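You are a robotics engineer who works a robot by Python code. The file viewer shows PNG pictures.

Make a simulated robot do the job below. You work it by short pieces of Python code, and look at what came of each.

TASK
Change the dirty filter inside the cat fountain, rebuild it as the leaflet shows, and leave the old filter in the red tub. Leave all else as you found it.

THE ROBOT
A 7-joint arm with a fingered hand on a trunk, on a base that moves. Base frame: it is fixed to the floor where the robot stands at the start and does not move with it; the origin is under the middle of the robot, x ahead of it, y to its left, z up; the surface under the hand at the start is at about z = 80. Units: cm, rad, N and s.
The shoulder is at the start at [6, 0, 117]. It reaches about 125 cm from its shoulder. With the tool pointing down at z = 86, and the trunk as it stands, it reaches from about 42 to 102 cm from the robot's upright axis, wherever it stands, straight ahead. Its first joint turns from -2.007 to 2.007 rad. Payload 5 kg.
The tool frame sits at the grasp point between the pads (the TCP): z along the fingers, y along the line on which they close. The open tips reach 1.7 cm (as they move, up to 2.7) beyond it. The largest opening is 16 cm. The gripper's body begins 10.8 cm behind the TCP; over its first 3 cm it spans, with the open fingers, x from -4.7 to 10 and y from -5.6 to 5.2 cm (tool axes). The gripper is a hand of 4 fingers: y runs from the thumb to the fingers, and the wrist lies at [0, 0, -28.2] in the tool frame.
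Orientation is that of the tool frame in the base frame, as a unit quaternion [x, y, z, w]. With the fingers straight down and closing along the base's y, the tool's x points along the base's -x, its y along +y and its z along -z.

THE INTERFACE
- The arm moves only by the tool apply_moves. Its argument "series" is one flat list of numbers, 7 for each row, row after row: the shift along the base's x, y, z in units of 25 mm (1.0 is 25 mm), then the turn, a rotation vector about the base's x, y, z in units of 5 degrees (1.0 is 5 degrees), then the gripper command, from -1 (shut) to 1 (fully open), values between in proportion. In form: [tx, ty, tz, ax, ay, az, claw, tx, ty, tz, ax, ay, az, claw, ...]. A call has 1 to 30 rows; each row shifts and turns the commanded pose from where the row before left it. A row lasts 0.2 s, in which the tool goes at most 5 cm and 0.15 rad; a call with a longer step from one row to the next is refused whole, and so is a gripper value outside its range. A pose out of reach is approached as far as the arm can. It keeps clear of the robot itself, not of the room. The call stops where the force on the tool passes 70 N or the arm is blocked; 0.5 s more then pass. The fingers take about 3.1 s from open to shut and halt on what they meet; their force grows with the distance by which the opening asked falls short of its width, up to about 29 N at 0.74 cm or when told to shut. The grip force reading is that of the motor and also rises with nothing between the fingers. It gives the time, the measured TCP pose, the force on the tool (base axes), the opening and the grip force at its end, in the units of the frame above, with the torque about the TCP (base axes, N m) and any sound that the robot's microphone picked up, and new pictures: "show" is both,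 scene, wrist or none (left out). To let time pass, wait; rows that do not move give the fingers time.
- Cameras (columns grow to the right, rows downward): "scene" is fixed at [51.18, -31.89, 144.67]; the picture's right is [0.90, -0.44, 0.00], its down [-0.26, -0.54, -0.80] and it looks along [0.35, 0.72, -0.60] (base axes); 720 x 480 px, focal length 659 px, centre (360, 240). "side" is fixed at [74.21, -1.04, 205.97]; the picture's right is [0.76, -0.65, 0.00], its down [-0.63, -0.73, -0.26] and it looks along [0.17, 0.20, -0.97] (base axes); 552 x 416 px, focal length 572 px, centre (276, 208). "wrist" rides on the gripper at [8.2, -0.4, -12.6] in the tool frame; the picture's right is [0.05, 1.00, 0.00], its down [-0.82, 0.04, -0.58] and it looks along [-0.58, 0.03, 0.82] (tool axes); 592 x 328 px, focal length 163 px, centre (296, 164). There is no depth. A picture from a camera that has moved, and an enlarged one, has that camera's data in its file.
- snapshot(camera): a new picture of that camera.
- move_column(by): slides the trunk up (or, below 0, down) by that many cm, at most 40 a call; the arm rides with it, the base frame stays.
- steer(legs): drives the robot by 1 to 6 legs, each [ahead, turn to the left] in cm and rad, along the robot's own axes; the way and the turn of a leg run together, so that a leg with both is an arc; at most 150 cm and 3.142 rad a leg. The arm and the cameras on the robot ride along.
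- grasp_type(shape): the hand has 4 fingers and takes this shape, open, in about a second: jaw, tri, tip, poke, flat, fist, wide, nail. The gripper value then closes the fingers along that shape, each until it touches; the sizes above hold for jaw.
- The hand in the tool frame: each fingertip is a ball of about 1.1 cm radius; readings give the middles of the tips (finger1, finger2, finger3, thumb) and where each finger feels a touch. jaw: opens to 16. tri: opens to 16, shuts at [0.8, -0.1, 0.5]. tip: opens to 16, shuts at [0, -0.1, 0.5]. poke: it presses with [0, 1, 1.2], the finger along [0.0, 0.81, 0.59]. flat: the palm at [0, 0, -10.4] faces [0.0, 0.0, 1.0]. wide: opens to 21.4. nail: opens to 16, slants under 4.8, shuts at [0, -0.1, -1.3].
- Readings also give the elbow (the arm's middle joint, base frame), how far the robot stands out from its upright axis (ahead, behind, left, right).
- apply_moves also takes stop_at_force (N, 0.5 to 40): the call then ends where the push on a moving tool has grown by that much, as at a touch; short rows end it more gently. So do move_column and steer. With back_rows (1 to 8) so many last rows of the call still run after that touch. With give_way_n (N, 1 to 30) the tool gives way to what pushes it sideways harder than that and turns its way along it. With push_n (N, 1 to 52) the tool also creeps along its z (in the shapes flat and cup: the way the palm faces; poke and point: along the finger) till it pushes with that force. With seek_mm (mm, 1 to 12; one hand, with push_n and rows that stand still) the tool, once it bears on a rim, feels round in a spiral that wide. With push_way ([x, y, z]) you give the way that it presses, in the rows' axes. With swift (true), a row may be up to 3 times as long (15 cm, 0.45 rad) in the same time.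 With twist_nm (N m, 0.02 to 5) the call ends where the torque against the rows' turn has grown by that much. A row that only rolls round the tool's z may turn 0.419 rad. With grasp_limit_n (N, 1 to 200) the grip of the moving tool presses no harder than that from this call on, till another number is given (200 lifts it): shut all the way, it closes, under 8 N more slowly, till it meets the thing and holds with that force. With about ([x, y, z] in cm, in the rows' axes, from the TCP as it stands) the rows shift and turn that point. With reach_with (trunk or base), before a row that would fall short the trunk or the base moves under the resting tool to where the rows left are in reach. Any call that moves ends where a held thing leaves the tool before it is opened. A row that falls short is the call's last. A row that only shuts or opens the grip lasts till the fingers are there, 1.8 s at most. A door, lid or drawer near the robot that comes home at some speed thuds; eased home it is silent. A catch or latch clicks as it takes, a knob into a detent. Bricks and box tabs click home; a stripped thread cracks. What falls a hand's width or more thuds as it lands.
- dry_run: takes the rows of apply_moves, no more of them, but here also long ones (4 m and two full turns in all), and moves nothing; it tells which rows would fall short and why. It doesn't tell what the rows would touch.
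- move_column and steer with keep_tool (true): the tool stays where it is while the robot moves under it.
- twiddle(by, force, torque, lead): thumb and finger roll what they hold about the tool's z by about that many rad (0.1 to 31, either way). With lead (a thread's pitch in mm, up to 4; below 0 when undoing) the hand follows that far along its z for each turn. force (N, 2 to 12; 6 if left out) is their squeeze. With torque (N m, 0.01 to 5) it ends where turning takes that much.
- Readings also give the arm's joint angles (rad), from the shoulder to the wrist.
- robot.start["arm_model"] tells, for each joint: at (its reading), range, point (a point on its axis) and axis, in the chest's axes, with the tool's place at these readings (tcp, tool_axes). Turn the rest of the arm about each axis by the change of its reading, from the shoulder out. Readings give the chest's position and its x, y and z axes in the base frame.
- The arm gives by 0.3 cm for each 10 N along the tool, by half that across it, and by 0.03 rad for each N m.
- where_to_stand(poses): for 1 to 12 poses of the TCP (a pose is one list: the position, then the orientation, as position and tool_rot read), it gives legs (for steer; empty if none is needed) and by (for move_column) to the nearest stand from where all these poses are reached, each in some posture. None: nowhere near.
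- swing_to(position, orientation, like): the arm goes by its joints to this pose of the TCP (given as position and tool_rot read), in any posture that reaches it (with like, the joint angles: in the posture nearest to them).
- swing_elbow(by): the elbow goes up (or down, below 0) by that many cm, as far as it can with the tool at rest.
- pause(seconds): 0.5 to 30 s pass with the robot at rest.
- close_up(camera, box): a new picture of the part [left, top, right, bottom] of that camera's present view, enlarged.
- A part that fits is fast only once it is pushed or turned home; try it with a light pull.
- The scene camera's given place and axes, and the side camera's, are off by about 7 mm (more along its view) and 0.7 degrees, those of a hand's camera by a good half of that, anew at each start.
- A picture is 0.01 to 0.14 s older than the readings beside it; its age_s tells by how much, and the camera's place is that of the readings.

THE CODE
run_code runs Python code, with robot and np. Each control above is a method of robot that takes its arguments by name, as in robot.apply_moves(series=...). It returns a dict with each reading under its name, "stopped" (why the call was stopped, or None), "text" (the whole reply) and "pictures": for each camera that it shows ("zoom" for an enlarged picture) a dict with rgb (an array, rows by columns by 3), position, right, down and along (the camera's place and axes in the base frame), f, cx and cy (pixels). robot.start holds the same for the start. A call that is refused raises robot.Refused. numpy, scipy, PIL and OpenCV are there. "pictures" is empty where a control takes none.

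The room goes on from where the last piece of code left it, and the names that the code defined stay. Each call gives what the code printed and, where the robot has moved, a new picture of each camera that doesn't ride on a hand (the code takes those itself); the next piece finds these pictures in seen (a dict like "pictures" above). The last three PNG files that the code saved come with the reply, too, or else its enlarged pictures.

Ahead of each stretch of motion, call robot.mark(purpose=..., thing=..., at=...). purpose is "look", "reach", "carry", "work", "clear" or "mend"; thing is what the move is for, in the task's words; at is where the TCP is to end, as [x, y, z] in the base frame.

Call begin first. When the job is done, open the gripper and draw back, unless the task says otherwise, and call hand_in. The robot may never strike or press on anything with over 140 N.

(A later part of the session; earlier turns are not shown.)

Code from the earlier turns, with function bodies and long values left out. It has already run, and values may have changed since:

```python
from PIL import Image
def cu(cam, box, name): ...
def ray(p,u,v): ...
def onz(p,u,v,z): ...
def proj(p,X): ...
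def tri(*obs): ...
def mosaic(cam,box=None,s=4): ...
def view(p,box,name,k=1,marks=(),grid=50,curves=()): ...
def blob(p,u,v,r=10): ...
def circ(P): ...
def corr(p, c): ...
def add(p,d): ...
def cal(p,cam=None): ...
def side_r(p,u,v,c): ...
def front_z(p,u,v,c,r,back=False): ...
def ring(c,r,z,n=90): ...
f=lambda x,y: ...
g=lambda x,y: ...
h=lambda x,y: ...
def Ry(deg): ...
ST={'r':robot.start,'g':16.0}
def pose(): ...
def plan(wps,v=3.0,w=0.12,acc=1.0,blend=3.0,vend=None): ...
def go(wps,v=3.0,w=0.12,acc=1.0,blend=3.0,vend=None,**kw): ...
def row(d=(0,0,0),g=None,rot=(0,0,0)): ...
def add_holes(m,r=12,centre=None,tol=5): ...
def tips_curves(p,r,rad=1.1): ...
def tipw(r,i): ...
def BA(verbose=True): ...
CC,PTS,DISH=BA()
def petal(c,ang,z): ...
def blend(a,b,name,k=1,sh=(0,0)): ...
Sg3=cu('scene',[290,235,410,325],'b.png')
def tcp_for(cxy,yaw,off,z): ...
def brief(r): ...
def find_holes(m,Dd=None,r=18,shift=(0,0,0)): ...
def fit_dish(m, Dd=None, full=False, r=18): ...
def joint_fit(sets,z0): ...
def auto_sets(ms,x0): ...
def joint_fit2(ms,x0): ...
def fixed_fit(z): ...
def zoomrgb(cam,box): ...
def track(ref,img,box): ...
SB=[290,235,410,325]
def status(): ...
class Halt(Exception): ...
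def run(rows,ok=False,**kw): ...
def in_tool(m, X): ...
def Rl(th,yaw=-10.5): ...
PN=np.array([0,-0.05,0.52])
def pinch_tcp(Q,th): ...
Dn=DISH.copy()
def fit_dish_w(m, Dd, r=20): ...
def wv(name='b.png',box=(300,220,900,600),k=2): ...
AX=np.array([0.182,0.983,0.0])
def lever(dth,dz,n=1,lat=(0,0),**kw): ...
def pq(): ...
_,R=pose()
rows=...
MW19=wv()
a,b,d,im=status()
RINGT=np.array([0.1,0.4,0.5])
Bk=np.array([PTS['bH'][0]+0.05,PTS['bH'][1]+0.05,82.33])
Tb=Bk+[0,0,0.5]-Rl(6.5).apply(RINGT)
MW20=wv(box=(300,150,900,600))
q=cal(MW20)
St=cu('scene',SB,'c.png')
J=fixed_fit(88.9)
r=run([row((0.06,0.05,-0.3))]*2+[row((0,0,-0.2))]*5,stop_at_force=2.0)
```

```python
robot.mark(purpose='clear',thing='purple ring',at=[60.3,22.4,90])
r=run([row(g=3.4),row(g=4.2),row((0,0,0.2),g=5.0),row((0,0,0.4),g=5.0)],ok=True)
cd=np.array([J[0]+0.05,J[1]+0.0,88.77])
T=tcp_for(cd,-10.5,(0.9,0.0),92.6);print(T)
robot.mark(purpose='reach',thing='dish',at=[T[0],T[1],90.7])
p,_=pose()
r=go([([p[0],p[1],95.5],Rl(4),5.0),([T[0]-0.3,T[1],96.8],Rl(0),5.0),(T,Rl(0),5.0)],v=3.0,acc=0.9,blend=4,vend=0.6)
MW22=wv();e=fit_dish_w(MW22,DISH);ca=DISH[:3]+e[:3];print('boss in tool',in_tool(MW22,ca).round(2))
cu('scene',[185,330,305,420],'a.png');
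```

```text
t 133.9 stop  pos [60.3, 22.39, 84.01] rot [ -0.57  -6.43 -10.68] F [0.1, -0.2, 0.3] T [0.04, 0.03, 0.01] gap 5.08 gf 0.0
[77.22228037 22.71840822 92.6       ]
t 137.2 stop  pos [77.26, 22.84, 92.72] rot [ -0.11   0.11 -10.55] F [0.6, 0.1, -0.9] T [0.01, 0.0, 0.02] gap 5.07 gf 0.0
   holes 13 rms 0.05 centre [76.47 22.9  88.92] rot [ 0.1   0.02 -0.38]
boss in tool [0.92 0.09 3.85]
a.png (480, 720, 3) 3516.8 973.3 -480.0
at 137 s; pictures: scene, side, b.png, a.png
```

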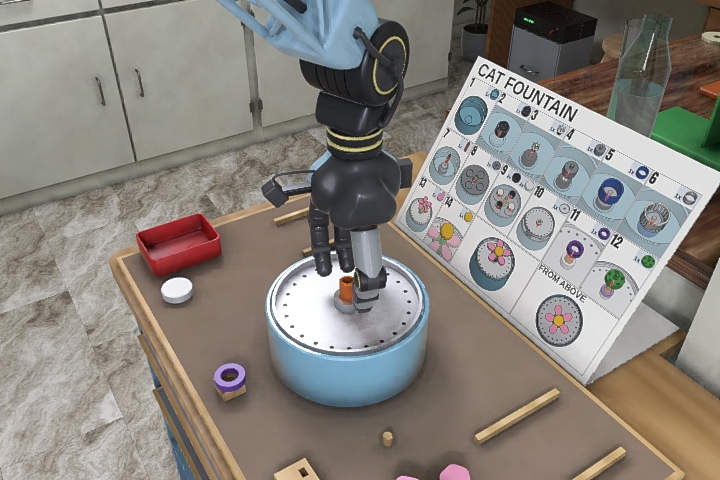

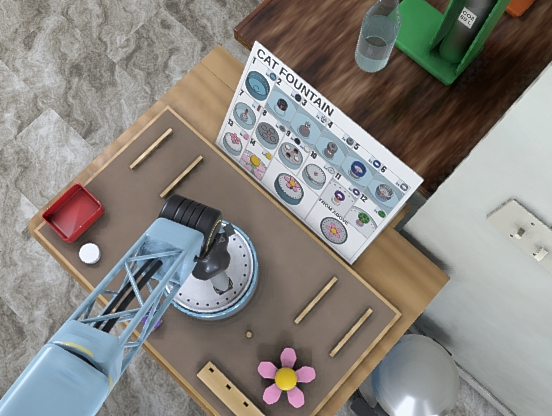

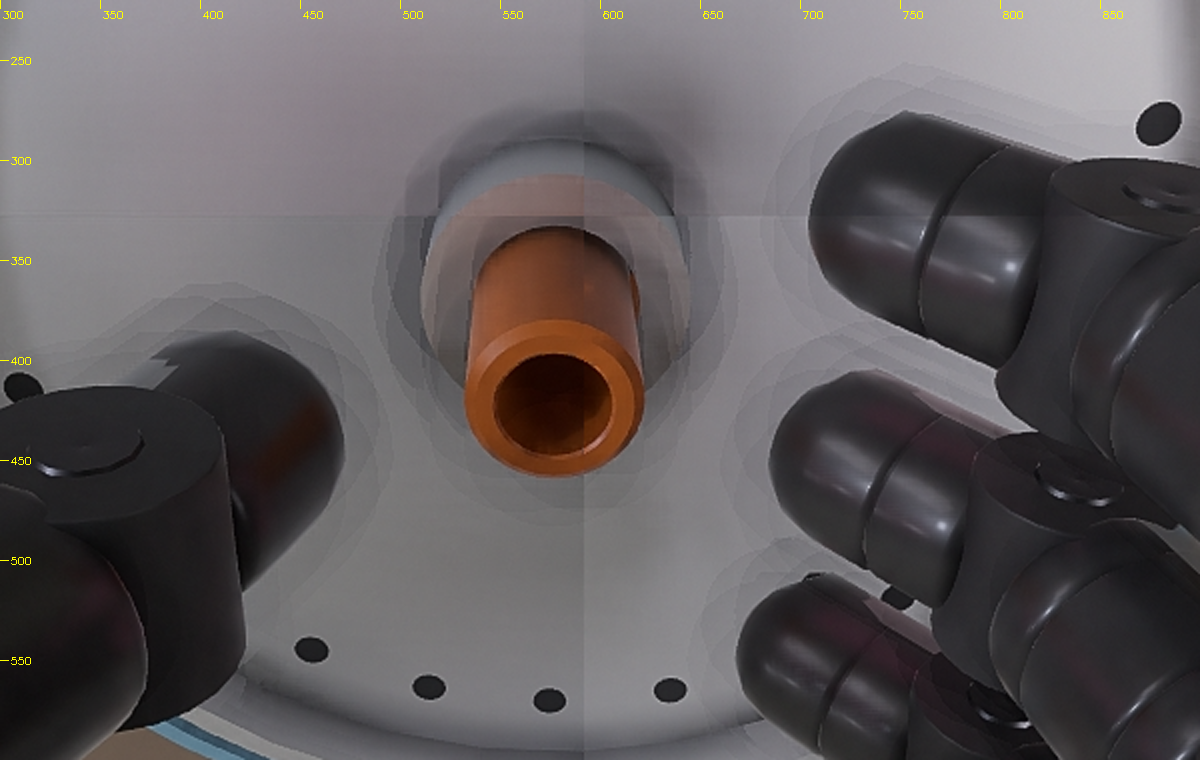

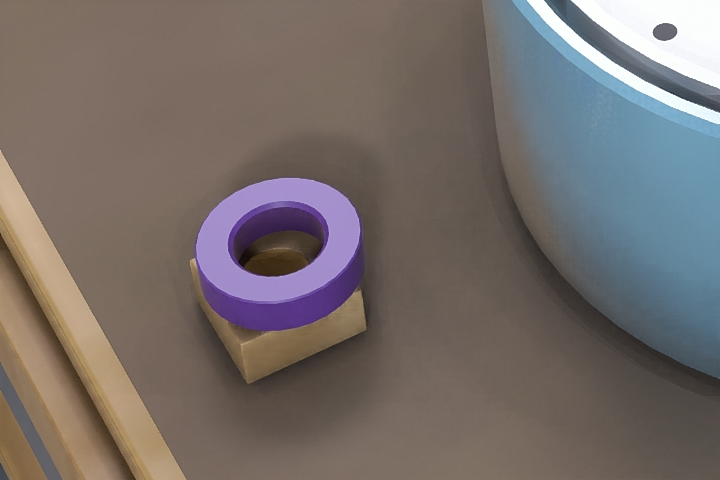

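```python
def dtool(d): 
    p,R=pose();return p+R.apply(d)
r=go([(dtool([0.12,-0.18,1.9]),None,4.2)],v=1.0,acc=0.5,grasp_limit_n=12)
r=run([row((0,0,-0.06),g=3.4),row((0,0,-0.05),g=2.4),row(g=1.4),row(g=0.6),row(g=0.6),row(g=0.6),row(g=0.6)],grasp_limit_n=12)
print(r['fingertips'])
MW23=wv();e=fit_dish_w(MW23,DISH);ca=DISH[:3]+e[:3];print('boss in tool',in_tool(MW23,ca).round(2))
Image.fromarray(zoomrgb('scene',SB)).save('a.png')
```

```text
t 138.4 stop  pos [77.07, 22.59, 90.77] rot [ -0.11   0.   -10.55] F [-0.3, 0.4, 1.4] T [0.01, 0.02, 0.01] gap 4.2 gf 0.1
    {'touch': [[2.99, 3.04, 1.88], None, [-3.05, 3.05, 1.85], None]}
t 140.7 stop  pos [77.09, 22.55, 90.76] rot [  0.     0.   -10.55] F [0.2, -1.9, 3.5] T [0.06, -0.06, 0.07] gap 2.56 gf 11.9
    {'mean force': [0.31, -0.62, 1.98], 'touch': [None, [0.14, 2.13, 1.15], None, [0.45, -1.35, 0.46]]}
[[3.01, 1.89, 0.52], [0.05, 2.56, 0.67], [-2.93, 2.02, 0.52], [0.02, -2.29, 0.3]]
   holes 14 rms 0.16 centre [76.39 22.97 88.91] rot [-0.64  0.22 -1.29]
boss in tool [0.89 0.42 1.9 ]
at 141 s; pictures: scene, side, b.png, a.png
```

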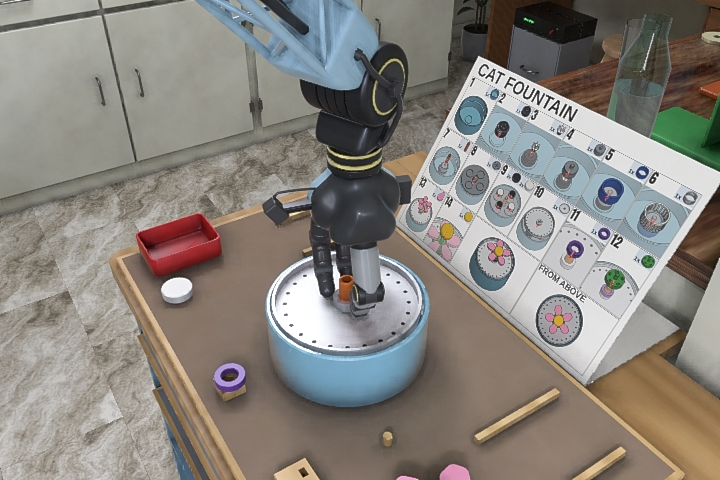

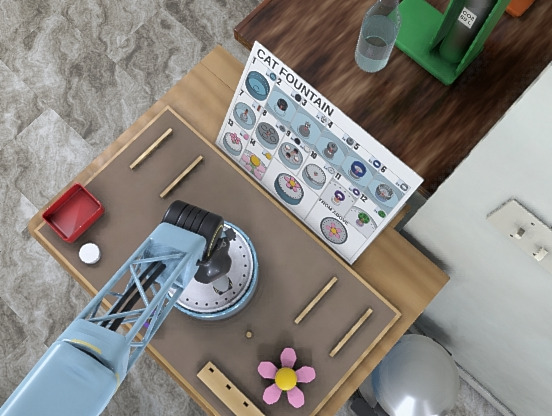

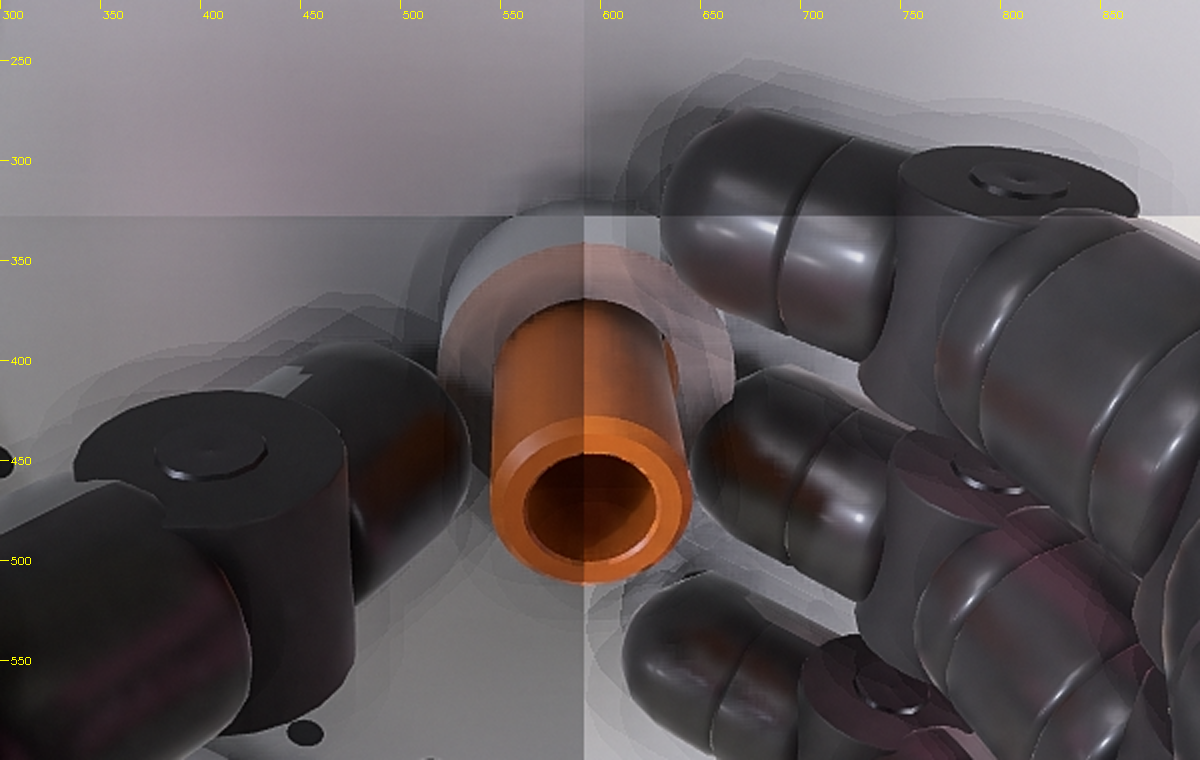

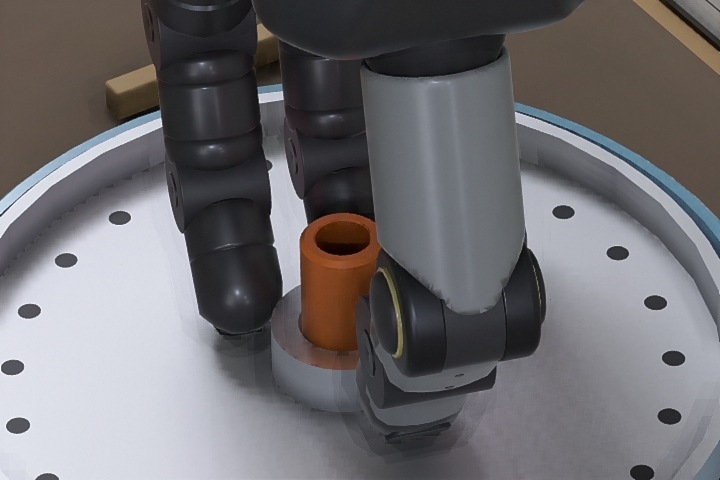

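```python
robot.mark(purpose='carry',thing='dish',at=[84.9,49.0,84.2])
r=run([row(g=0)]*2+[row((0,-0.03,d),g=0) for d in (0.15,0.2,0.3,0.35,0.3)]+[row(g=0)]*2,ok=True)
print(r['fingertips'])
MW24=wv();Dn=DISH.copy();Dn[2]+=1.1;e=fit_dish_w(MW24,Dn);ca=Dn[:3]+e[:3];print('boss in tool',in_tool(MW24,ca).round(2))
Image.fromarray(zoomrgb('scene',SB)).save('a.png')
```

```text
t 143.0 stop  pos [77.05, 22.41, 91.98] rot [ -0.11   0.   -10.55] F [1.0, 0.1, 0.6] T [0.02, -0.04, 0.01] gap 1.82 gf 4.6
    {'mean force': [0.03, -0.12, 0.0], 'touch': [None, [0.45, 1.24, 1.24], None, [0.57, -0.63, 0.35]]}
[[3.02, 1.7, 0.49], [-0.01, 1.79, 0.56], [-3.04, 1.86, 0.51], [0.06, -1.72, 0.21]]
   holes 12 rms 0.04 centre [76.22 22.86 88.82] rot [ 0.06  0.03 -2.82]
boss in tool [0.99 0.28 3.14]
at 143 s; pictures: scene, side, b.png, a.png
```

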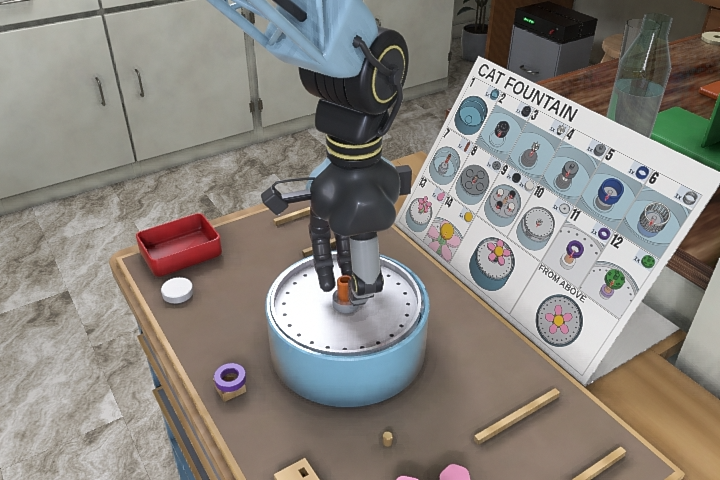

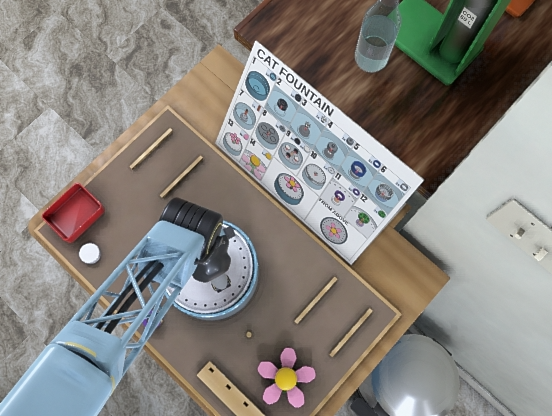

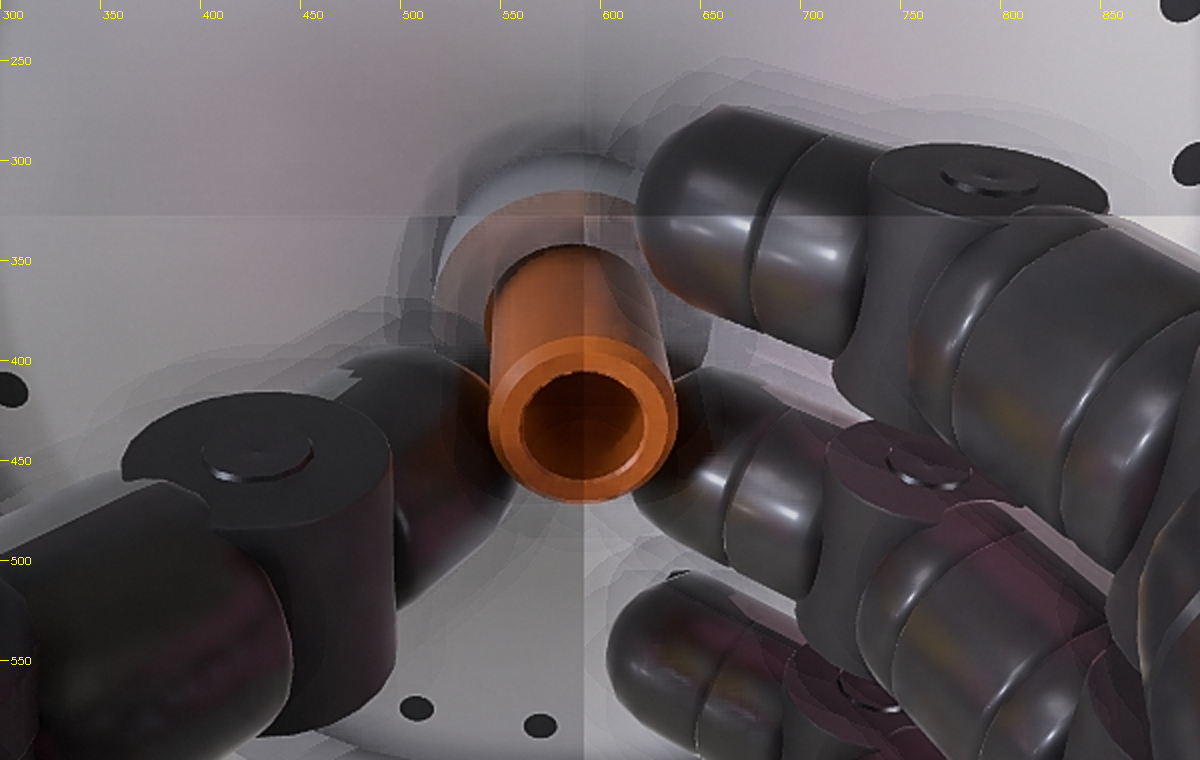

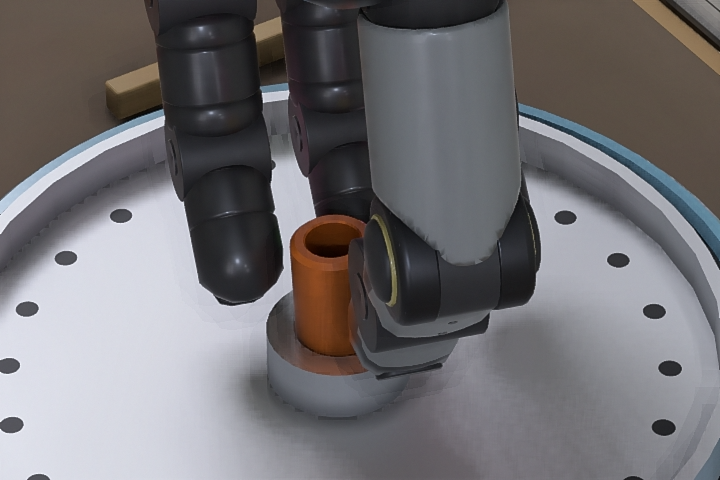

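```python
robot.mark(purpose='mend',thing='dish, gripped anew with the nails',at=[76.3,22.6,90.5])
r=run([row(g=2.4),row(g=3.4),row((0,0,0.3),g=4.4),row((-0.2,0,0.6),g=5.2),row((-0.3,0.05,0.6),g=6.0),row((-0.3,0.05,0.4),g=6.0)],ok=True)
assert r['position'][2]>93.2
r=brief(robot.grasp_type(shape='nail'));ST['g']=16;print(r['fingertips'])
r=run([row(g=4.6)]*3);print(r['fingertips'])
MW25=wv(box=(200,150,1100,656),k=1.3);e=fit_dish_w(MW25,DISH);ca=DISH[:3]+e[:3];print('boss in tool',in_tool(MW25,ca).round(2))
cu('scene',[270,200,430,340],'a.png');
```

```text
t 145.5 stop  pos [76.37, 22.58, 93.86] rot [ -0.11   0.   -10.55] F [0.4, 0.2, -0.4] T [-0.01, 0.01, 0.03] gap 5.82 gf 0.1
t 146.4 stop  pos [76.37, 22.59, 93.87] rot [ -0.11   0.   -10.55] F [0.2, -0.5, 0.9] T [-0.02, 0.01, 0.01] gap 15.97 gf 0.1
[[3.02, 11.8, -0.93], [-0.08, 8.96, 0.74], [-3.0, 11.71, -0.84], [0.04, -9.03, 0.55]]
t 149.6 stop  pos [76.36, 22.59, 93.87] rot [ -0.11   0.   -10.55] F [-0.4, -0.1, -0.1] T [0.02, 0.0, -0.02] gap 4.73 gf 0.1
    {'mean force': [0.14, -0.05, -0.02]}
[[2.97, 12.33, -1.4], [0.08, 3.36, -1.11], [-3.0, 12.43, -1.53], [-0.01, -3.57, -1.27]]
   holes 20 rms 0.06 centre [76.21 22.88 88.83] rot [-0.09  0.07 -2.73]
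boss in tool [0.22 0.38 5.03]
a.png (480, 720, 3) 2260.8 394.3 137.1
at 150 s; pictures: scene, side, b.png, a.png
```

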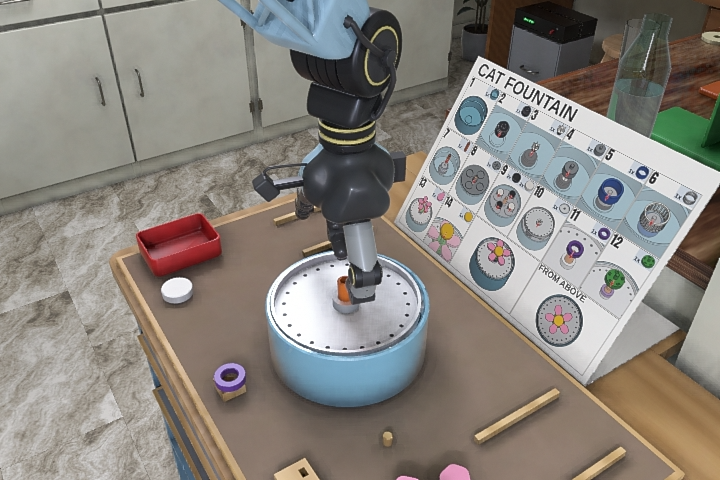

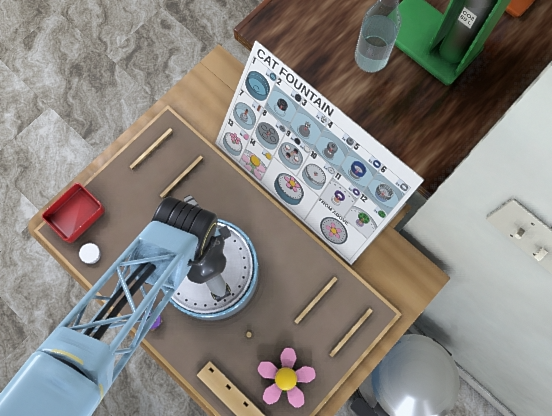

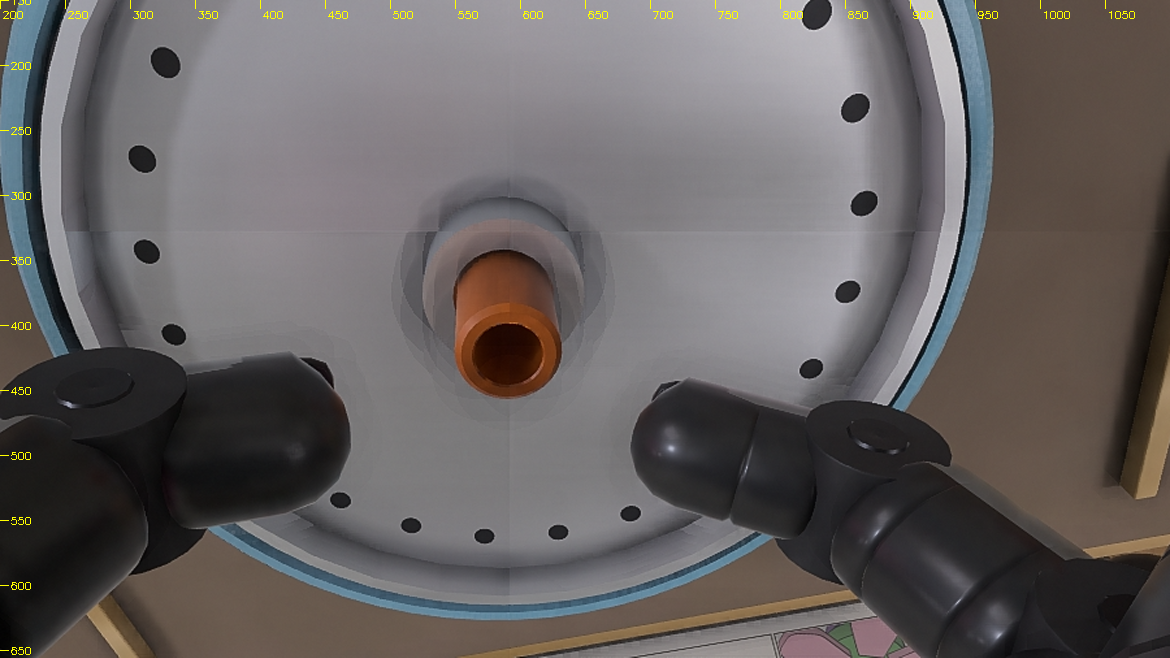

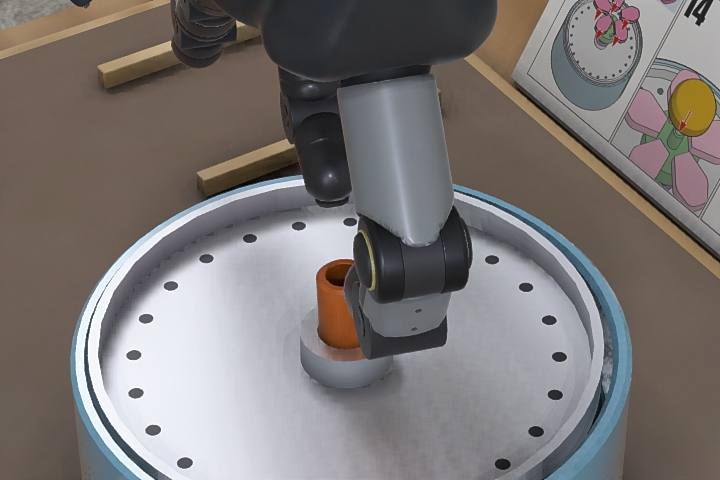

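```python
r=go([(dtool([0.37,0.22,4.2]),None,4.6)],v=1.6,acc=0.7)
r=run([row((0,0,-0.2))]*8,stop_at_force=2.5)
print(r['fingertips'])
MW26=wv(box=(300,250,900,656));e=fit_dish_w(MW26,DISH);ca=DISH[:3]+e[:3];print('boss in tool',in_tool(MW26,ca).round(2))
cu('scene',[270,200,430,340],'a.png');
```

```text
t 151.0 stop  pos [75.97, 22.83, 89.52] rot [ -0.11   0.11 -10.55] F [0.9, 0.4, 0.2] T [-0.02, 0.0, -0.02] gap 4.73 gf 0.0
t 152.8 stop stopped in row 6: the force on the tool changed by as much as was aske pos [76.04, 22.87, 88.83] rot [ -0.11   0.   -10.55] F [0.1, 1.1, 1.3] T [0.07, 0.0, -0.02] gap 4.76 gf 0.0
    {'touch': [None, [-0.07, 2.7, -0.05], None, None]}
[[2.97, 12.46, -1.54], [-0.01, 3.28, -1.2], [-3.0, 12.43, -1.53], [-0.01, -3.54, -1.38]]
   holes 13 rms 0.04 centre [76.25 22.83 88.77] rot [ 0.05 -0.08 -2.81]
boss in tool [-0.2   0.14 -0.03]
a.png (480, 720, 3) 2260.8 394.3 137.1
at 153 s; pictures: scene, side, b.png, a.png
```

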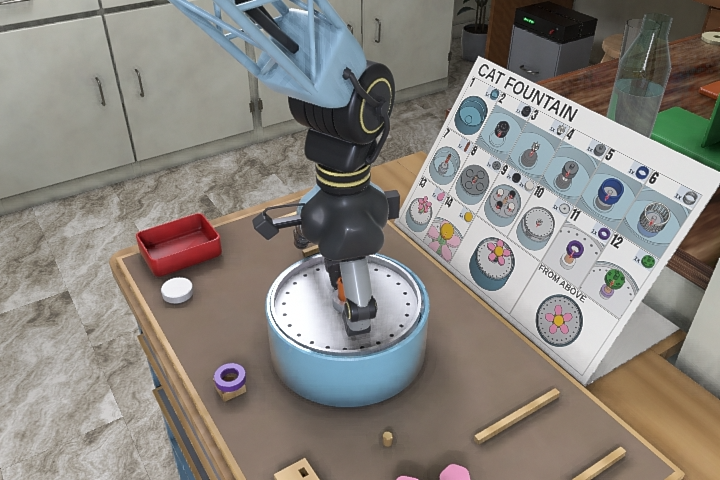

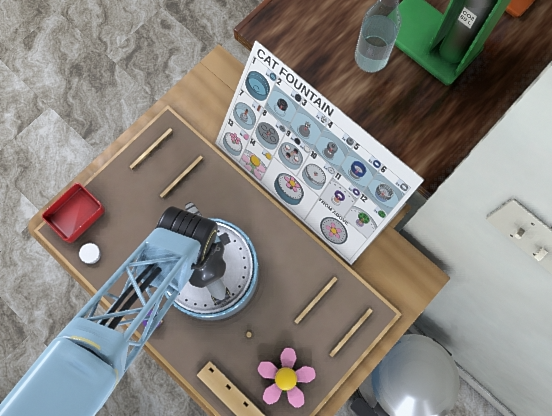

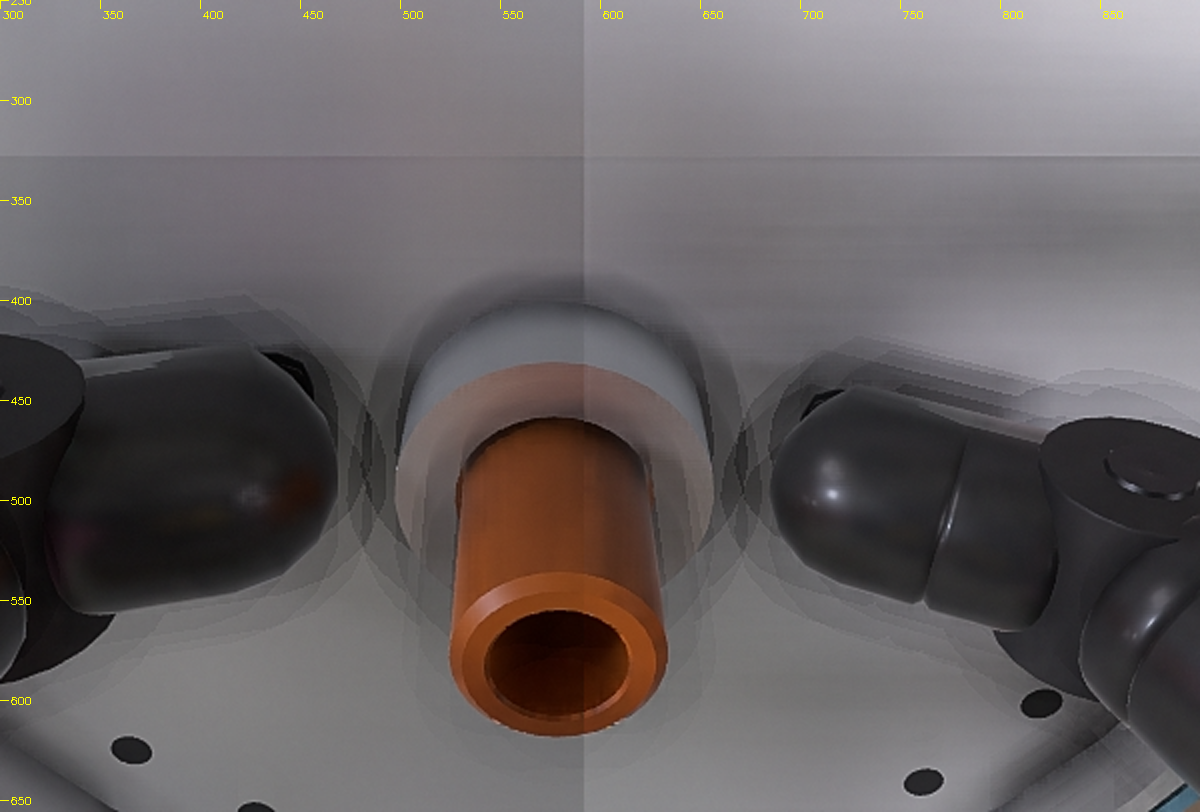

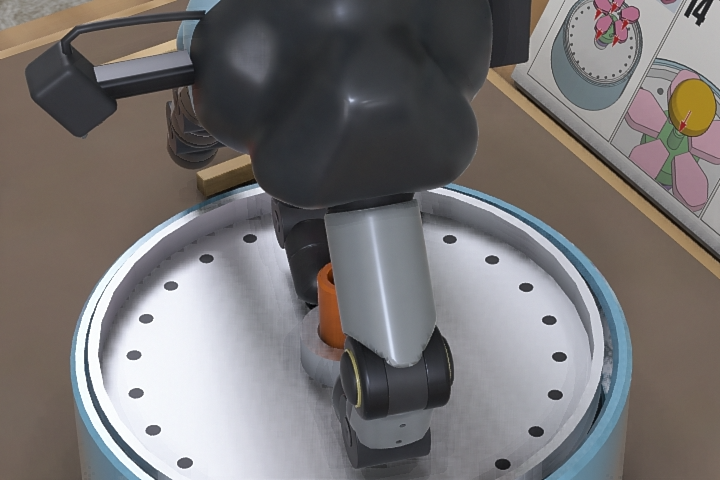

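```python
XA=np.array([0.983,-0.182,0.0])
r=run([row((0,0,-0.05),g=4.6,rot=XA*1.0),row((0,0,-0.05),g=4.6,rot=XA*1.0),row(g=4.6),row(g=3.8),row(g=3.0),row(g=2.4),row(g=2.2),row(g=2.2),row(g=2.2),row(g=2.2)],push_n=4,grasp_limit_n=12,ok=True)
print(r['fingertips'])
MW27=wv(box=(300,250,900,656));e=fit_dish_w(MW27,DISH);ca=DISH[:3]+e[:3];print('boss in tool',in_tool(MW27,ca).round(2))
cu('scene',[270,200,430,340],'a.png');
```

```text
t 154.7 stop stopped in row 4: the held thing left the tool; the commanded pose is  pos [76.05, 22.86, 88.82] rot [  1.61  -0.23 -10.55] F [-0.1, 0.0, 4.8] T [-0.1, 0.01, 0.03] gap 3.72 gf 0.1
    {'mean force': [-0.42, -0.16, 3.17], 'touch': [None, [0.0, 2.4, -0.17], None, [0.03, -3.12, -0.15]]}
[[2.97, 12.46, -1.54], [0.0, 2.94, -1.14], [-3.08, 12.54, -1.54], [0.03, -3.12, -1.44]]
   holes 13 rms 0.04 centre [76.14 22.75 88.72] rot [ 0.41 -0.11 -2.21]
boss in tool [-0.22  0.03 -0.05]
a.png (480, 720, 3) 2260.8 394.3 137.1
at 155 s; pictures: scene, side, b.png, a.png
```

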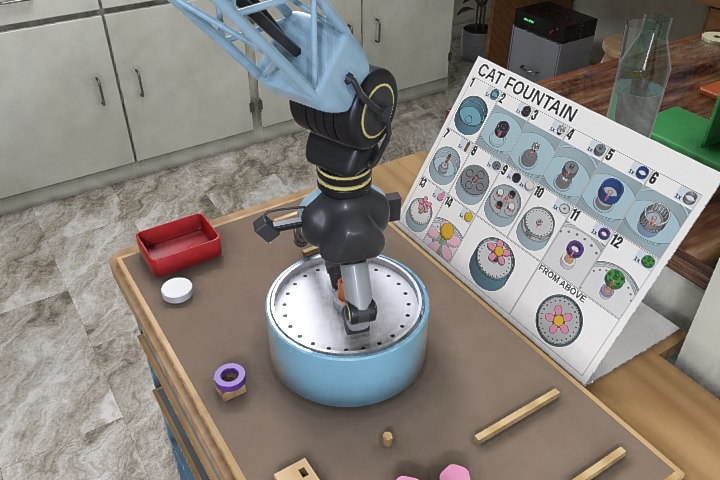

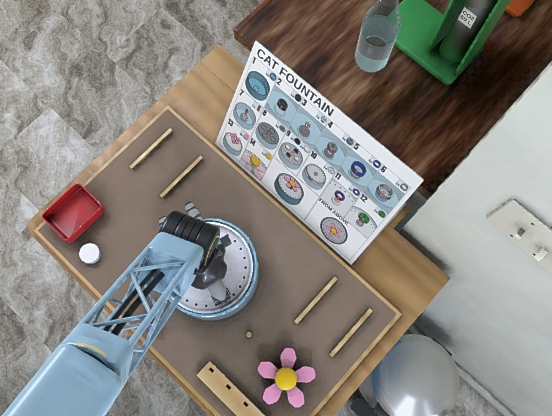

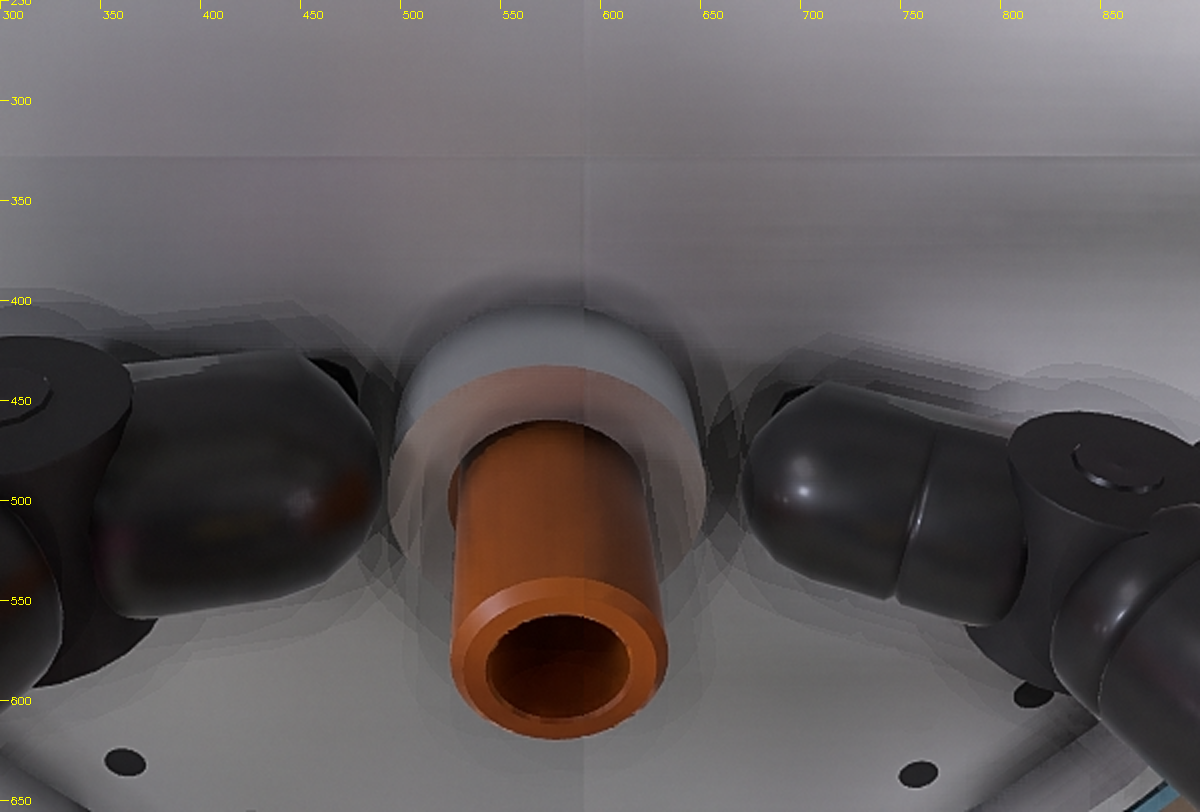

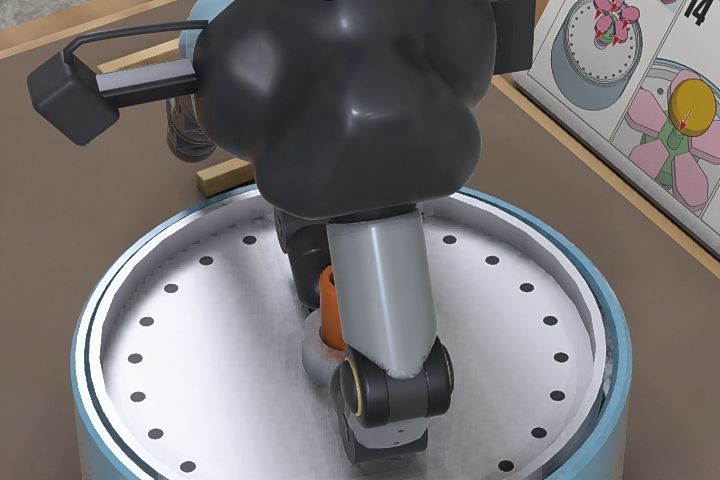

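```python
r=run([row(g=2.0)]*3,push_n=4,grasp_limit_n=10,ok=True)
print(r['fingertips'])
MW27=wv(box=(300,250,900,656));e=fit_dish_w(MW27,DISH);ca=DISH[:3]+e[:3];print('boss in tool',in_tool(MW27,ca).round(2))
cu('scene',[270,200,430,340],'a.png');
```

```text
t 155.8 stop  pos [75.9, 22.98, 88.66] rot [  1.61  -0.23 -10.55] F [0.5, 0.4, 2.1] T [-0.05, 0.02, -0.01] gap 2.97 gf 9.7
    {'mean force': [-0.17, -0.28, 3.64], 'touch': [None, [0.09, 1.51, -1.19], None, [-0.1, -1.99, -1.24]]}
[[3.02, 12.0, -1.06], [-0.04, 2.3, -1.33], [-3.01, 11.99, -1.04], [0.06, -2.8, -1.47]]
   holes 15 rms 0.05 centre [76.12 22.85 88.81] rot [ 1.42 -0.36 -2.01]
boss in tool [-0.2   0.05 -0.18]
a.png (480, 720, 3) 2260.8 394.3 137.1
at 156 s; pictures: scene, side, b.png, a.png
```

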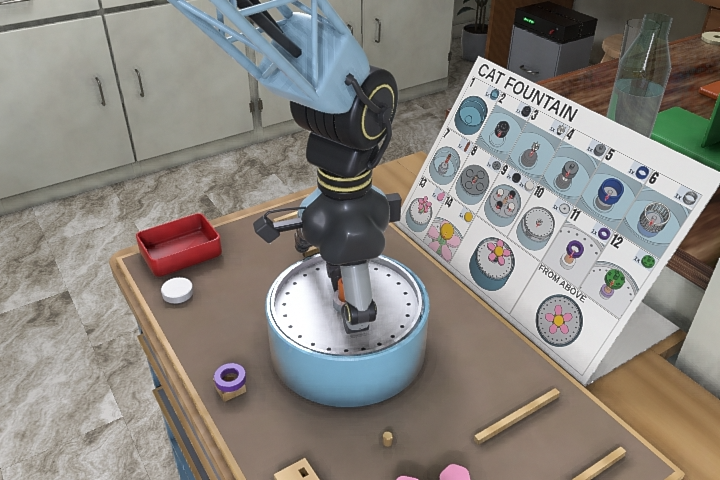

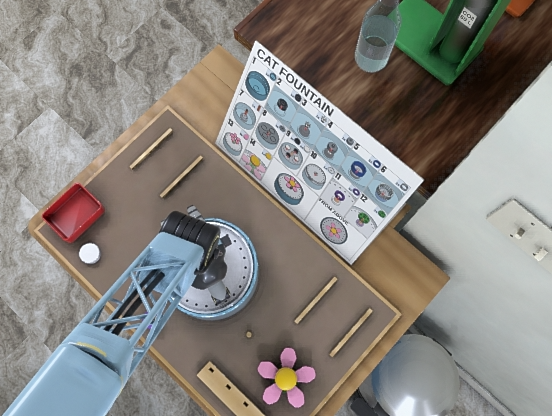

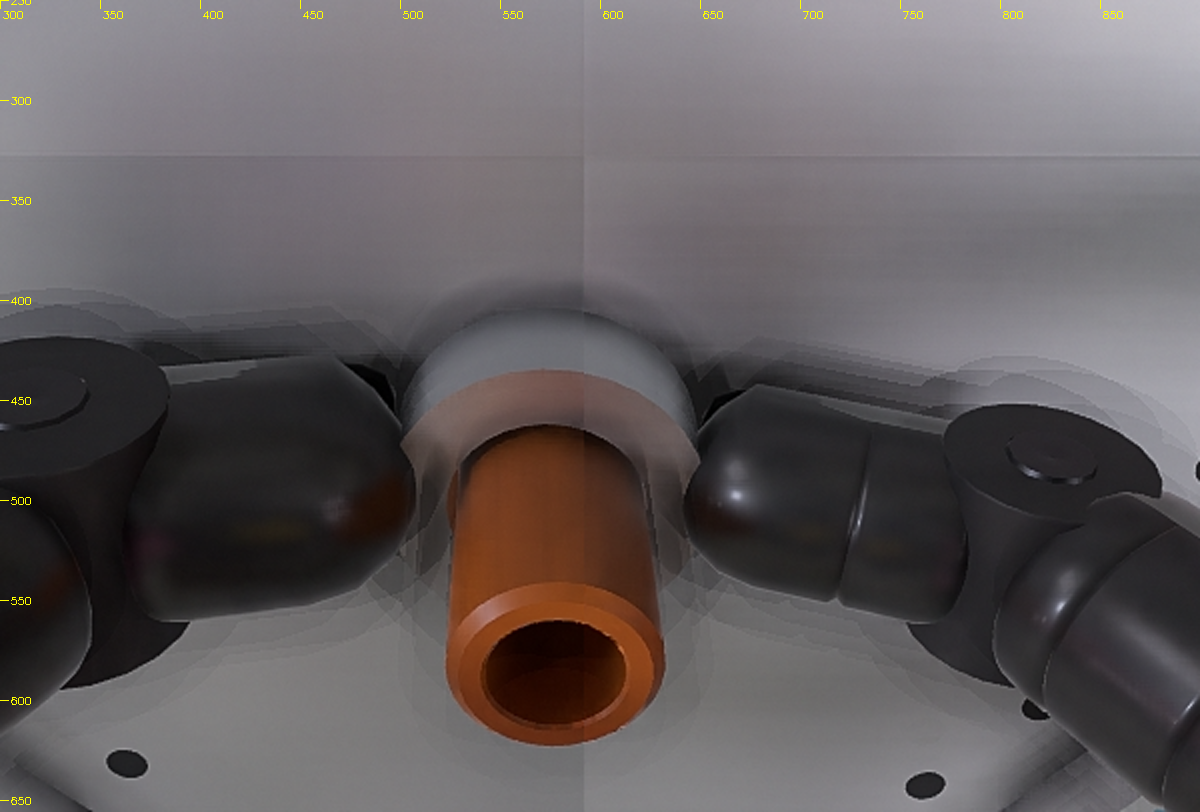

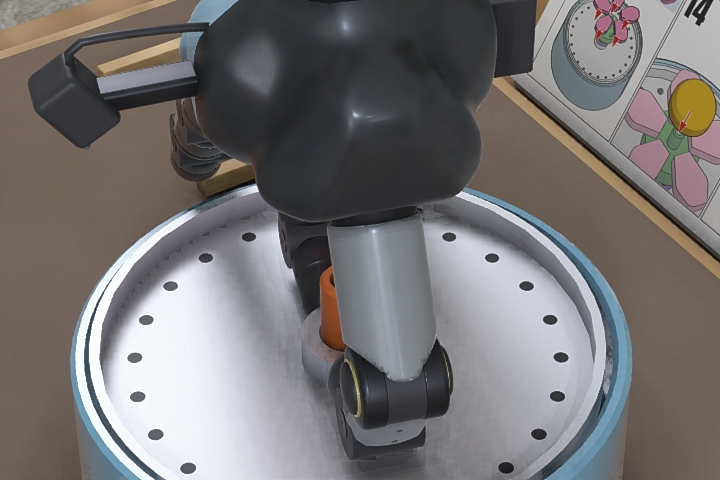

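```python
robot.mark(purpose='carry',thing='dish',at=[84.0,49.0,82.4])
r=run([row((0.02,-0.03,0.15)),row((0.04,-0.04,0.25),rot=-XA*0.5),row((0.05,-0.04,0.35),rot=-XA*0.5),row((0.05,-0.02,0.4),rot=-XA*0.5),row((0,0,0.35))]+[row()]*3,ok=True)
print(r['fingertips'])
MW28=wv(box=(300,250,900,656));Dn=DISH.copy();Dn[2]+=1.3;Dn[4]-=np.radians(2);e=fit_dish_w(MW28,Dn);ca=Dn[:3]+e[:3];print('boss in tool',in_tool(MW28,ca).round(2))
cu('scene',[270,200,430,340],'a.png');
```

```text
t 157.7 stop  pos [76.17, 22.88, 90.11] rot [  0.23  -0.11 -10.44] F [1.4, 3.6, -0.8] T [0.05, -0.03, 0.02] gap 2.61 gf 10.5
    {'mean force': [-0.59, 3.69, -1.44], 'touch': [[2.84, 9.65, 0.33], [0.07, 1.47, -1.2], [-2.81, 9.03, -0.39], [-0.05, -1.82, -1.39]]}
[[2.97, 10.45, 0.1], [-0.06, 2.28, -1.22], [-2.98, 10.41, -0.04], [-0.07, -2.68, -1.42]]
   holes 14 rms 0.04 centre [76.3  22.73 90.09] rot [-0.56  2.71  0.45]
boss in tool [-0.14  0.01 -0.05]
a.png (480, 720, 3) 2260.8 394.3 137.1
at 158 s; pictures: scene, side, b.png, a.png
```

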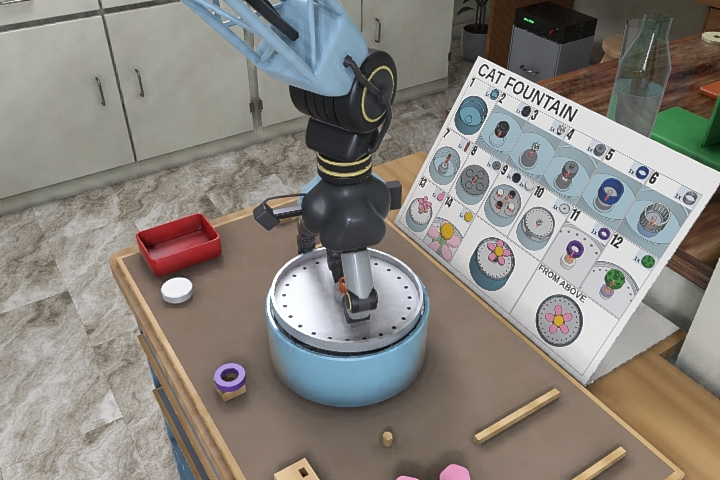

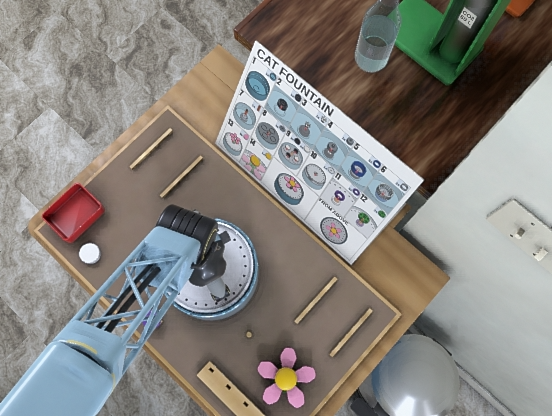

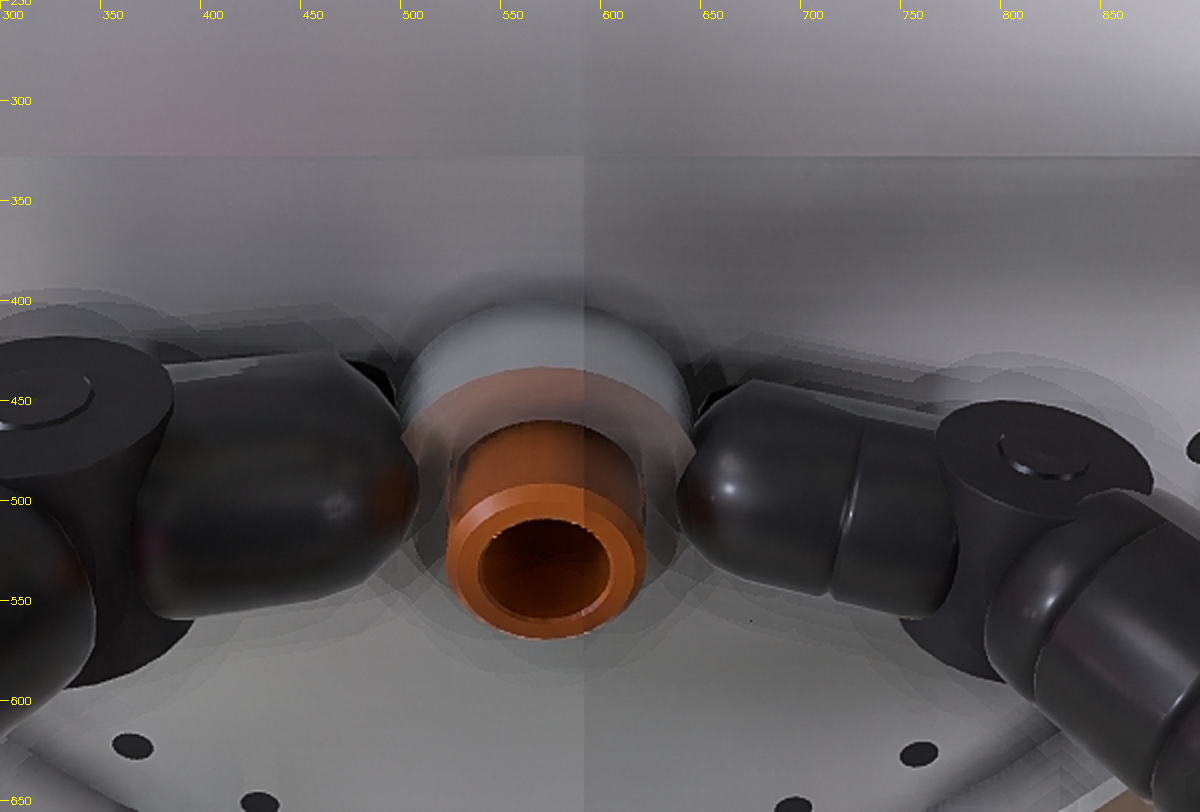

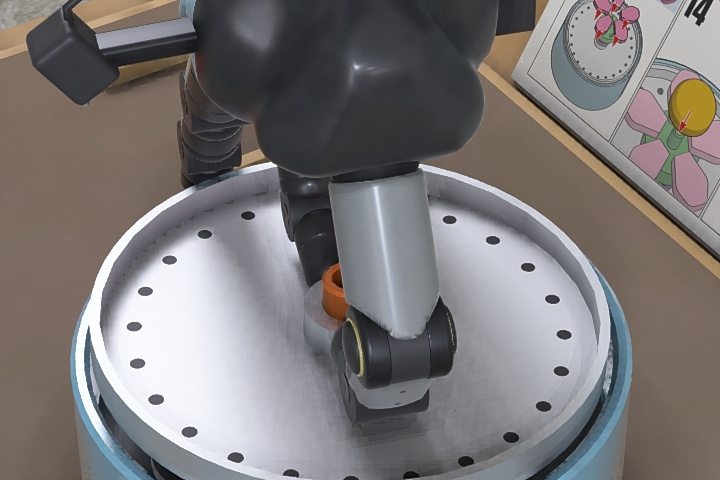

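```python
r=run([row((0,0,d)) for d in (0.25,0.35,0.4,0.3)]+[row()]*5,ok=True)
print(r['fingertips'])
MW28=wv(box=(300,250,900,656));Dn=DISH.copy();Dn[2]+=2.5;e=fit_dish_w(MW28,Dn);ca=Dn[:3]+e[:3];print('boss in tool',in_tool(MW28,ca).round(2))
cu('scene',[262,200,442,370],'a.png');
```

```text
t 159.5 stop  pos [76.09, 22.73, 91.58] rot [  0.11  -0.11 -10.44] F [0.4, 0.3, -1.6] T [-0.02, -0.03, 0.01] gap 2.6 gf 9.7
    {'mean force': [0.11, 0.32, -1.52], 'touch': [[2.75, 8.69, -1.05], [0.05, 1.34, -1.17], [-2.85, 8.69, -0.79], [-0.09, -1.79, -1.23]]}
[[2.96, 10.17, 0.25], [-0.01, 2.17, -1.25], [-2.98, 10.55, 0.14], [-0.07, -2.68, -1.42]]
   holes 13 rms 0.04 centre [76.3  22.56 91.38] rot [-0.85  2.89 -1.61]
boss in tool [-0.14 -0.02 -0.03]
a.png (480, 720, 3) 1861.8 382.6 112.9
at 160 s; pictures: scene, side, b.png, a.png
```

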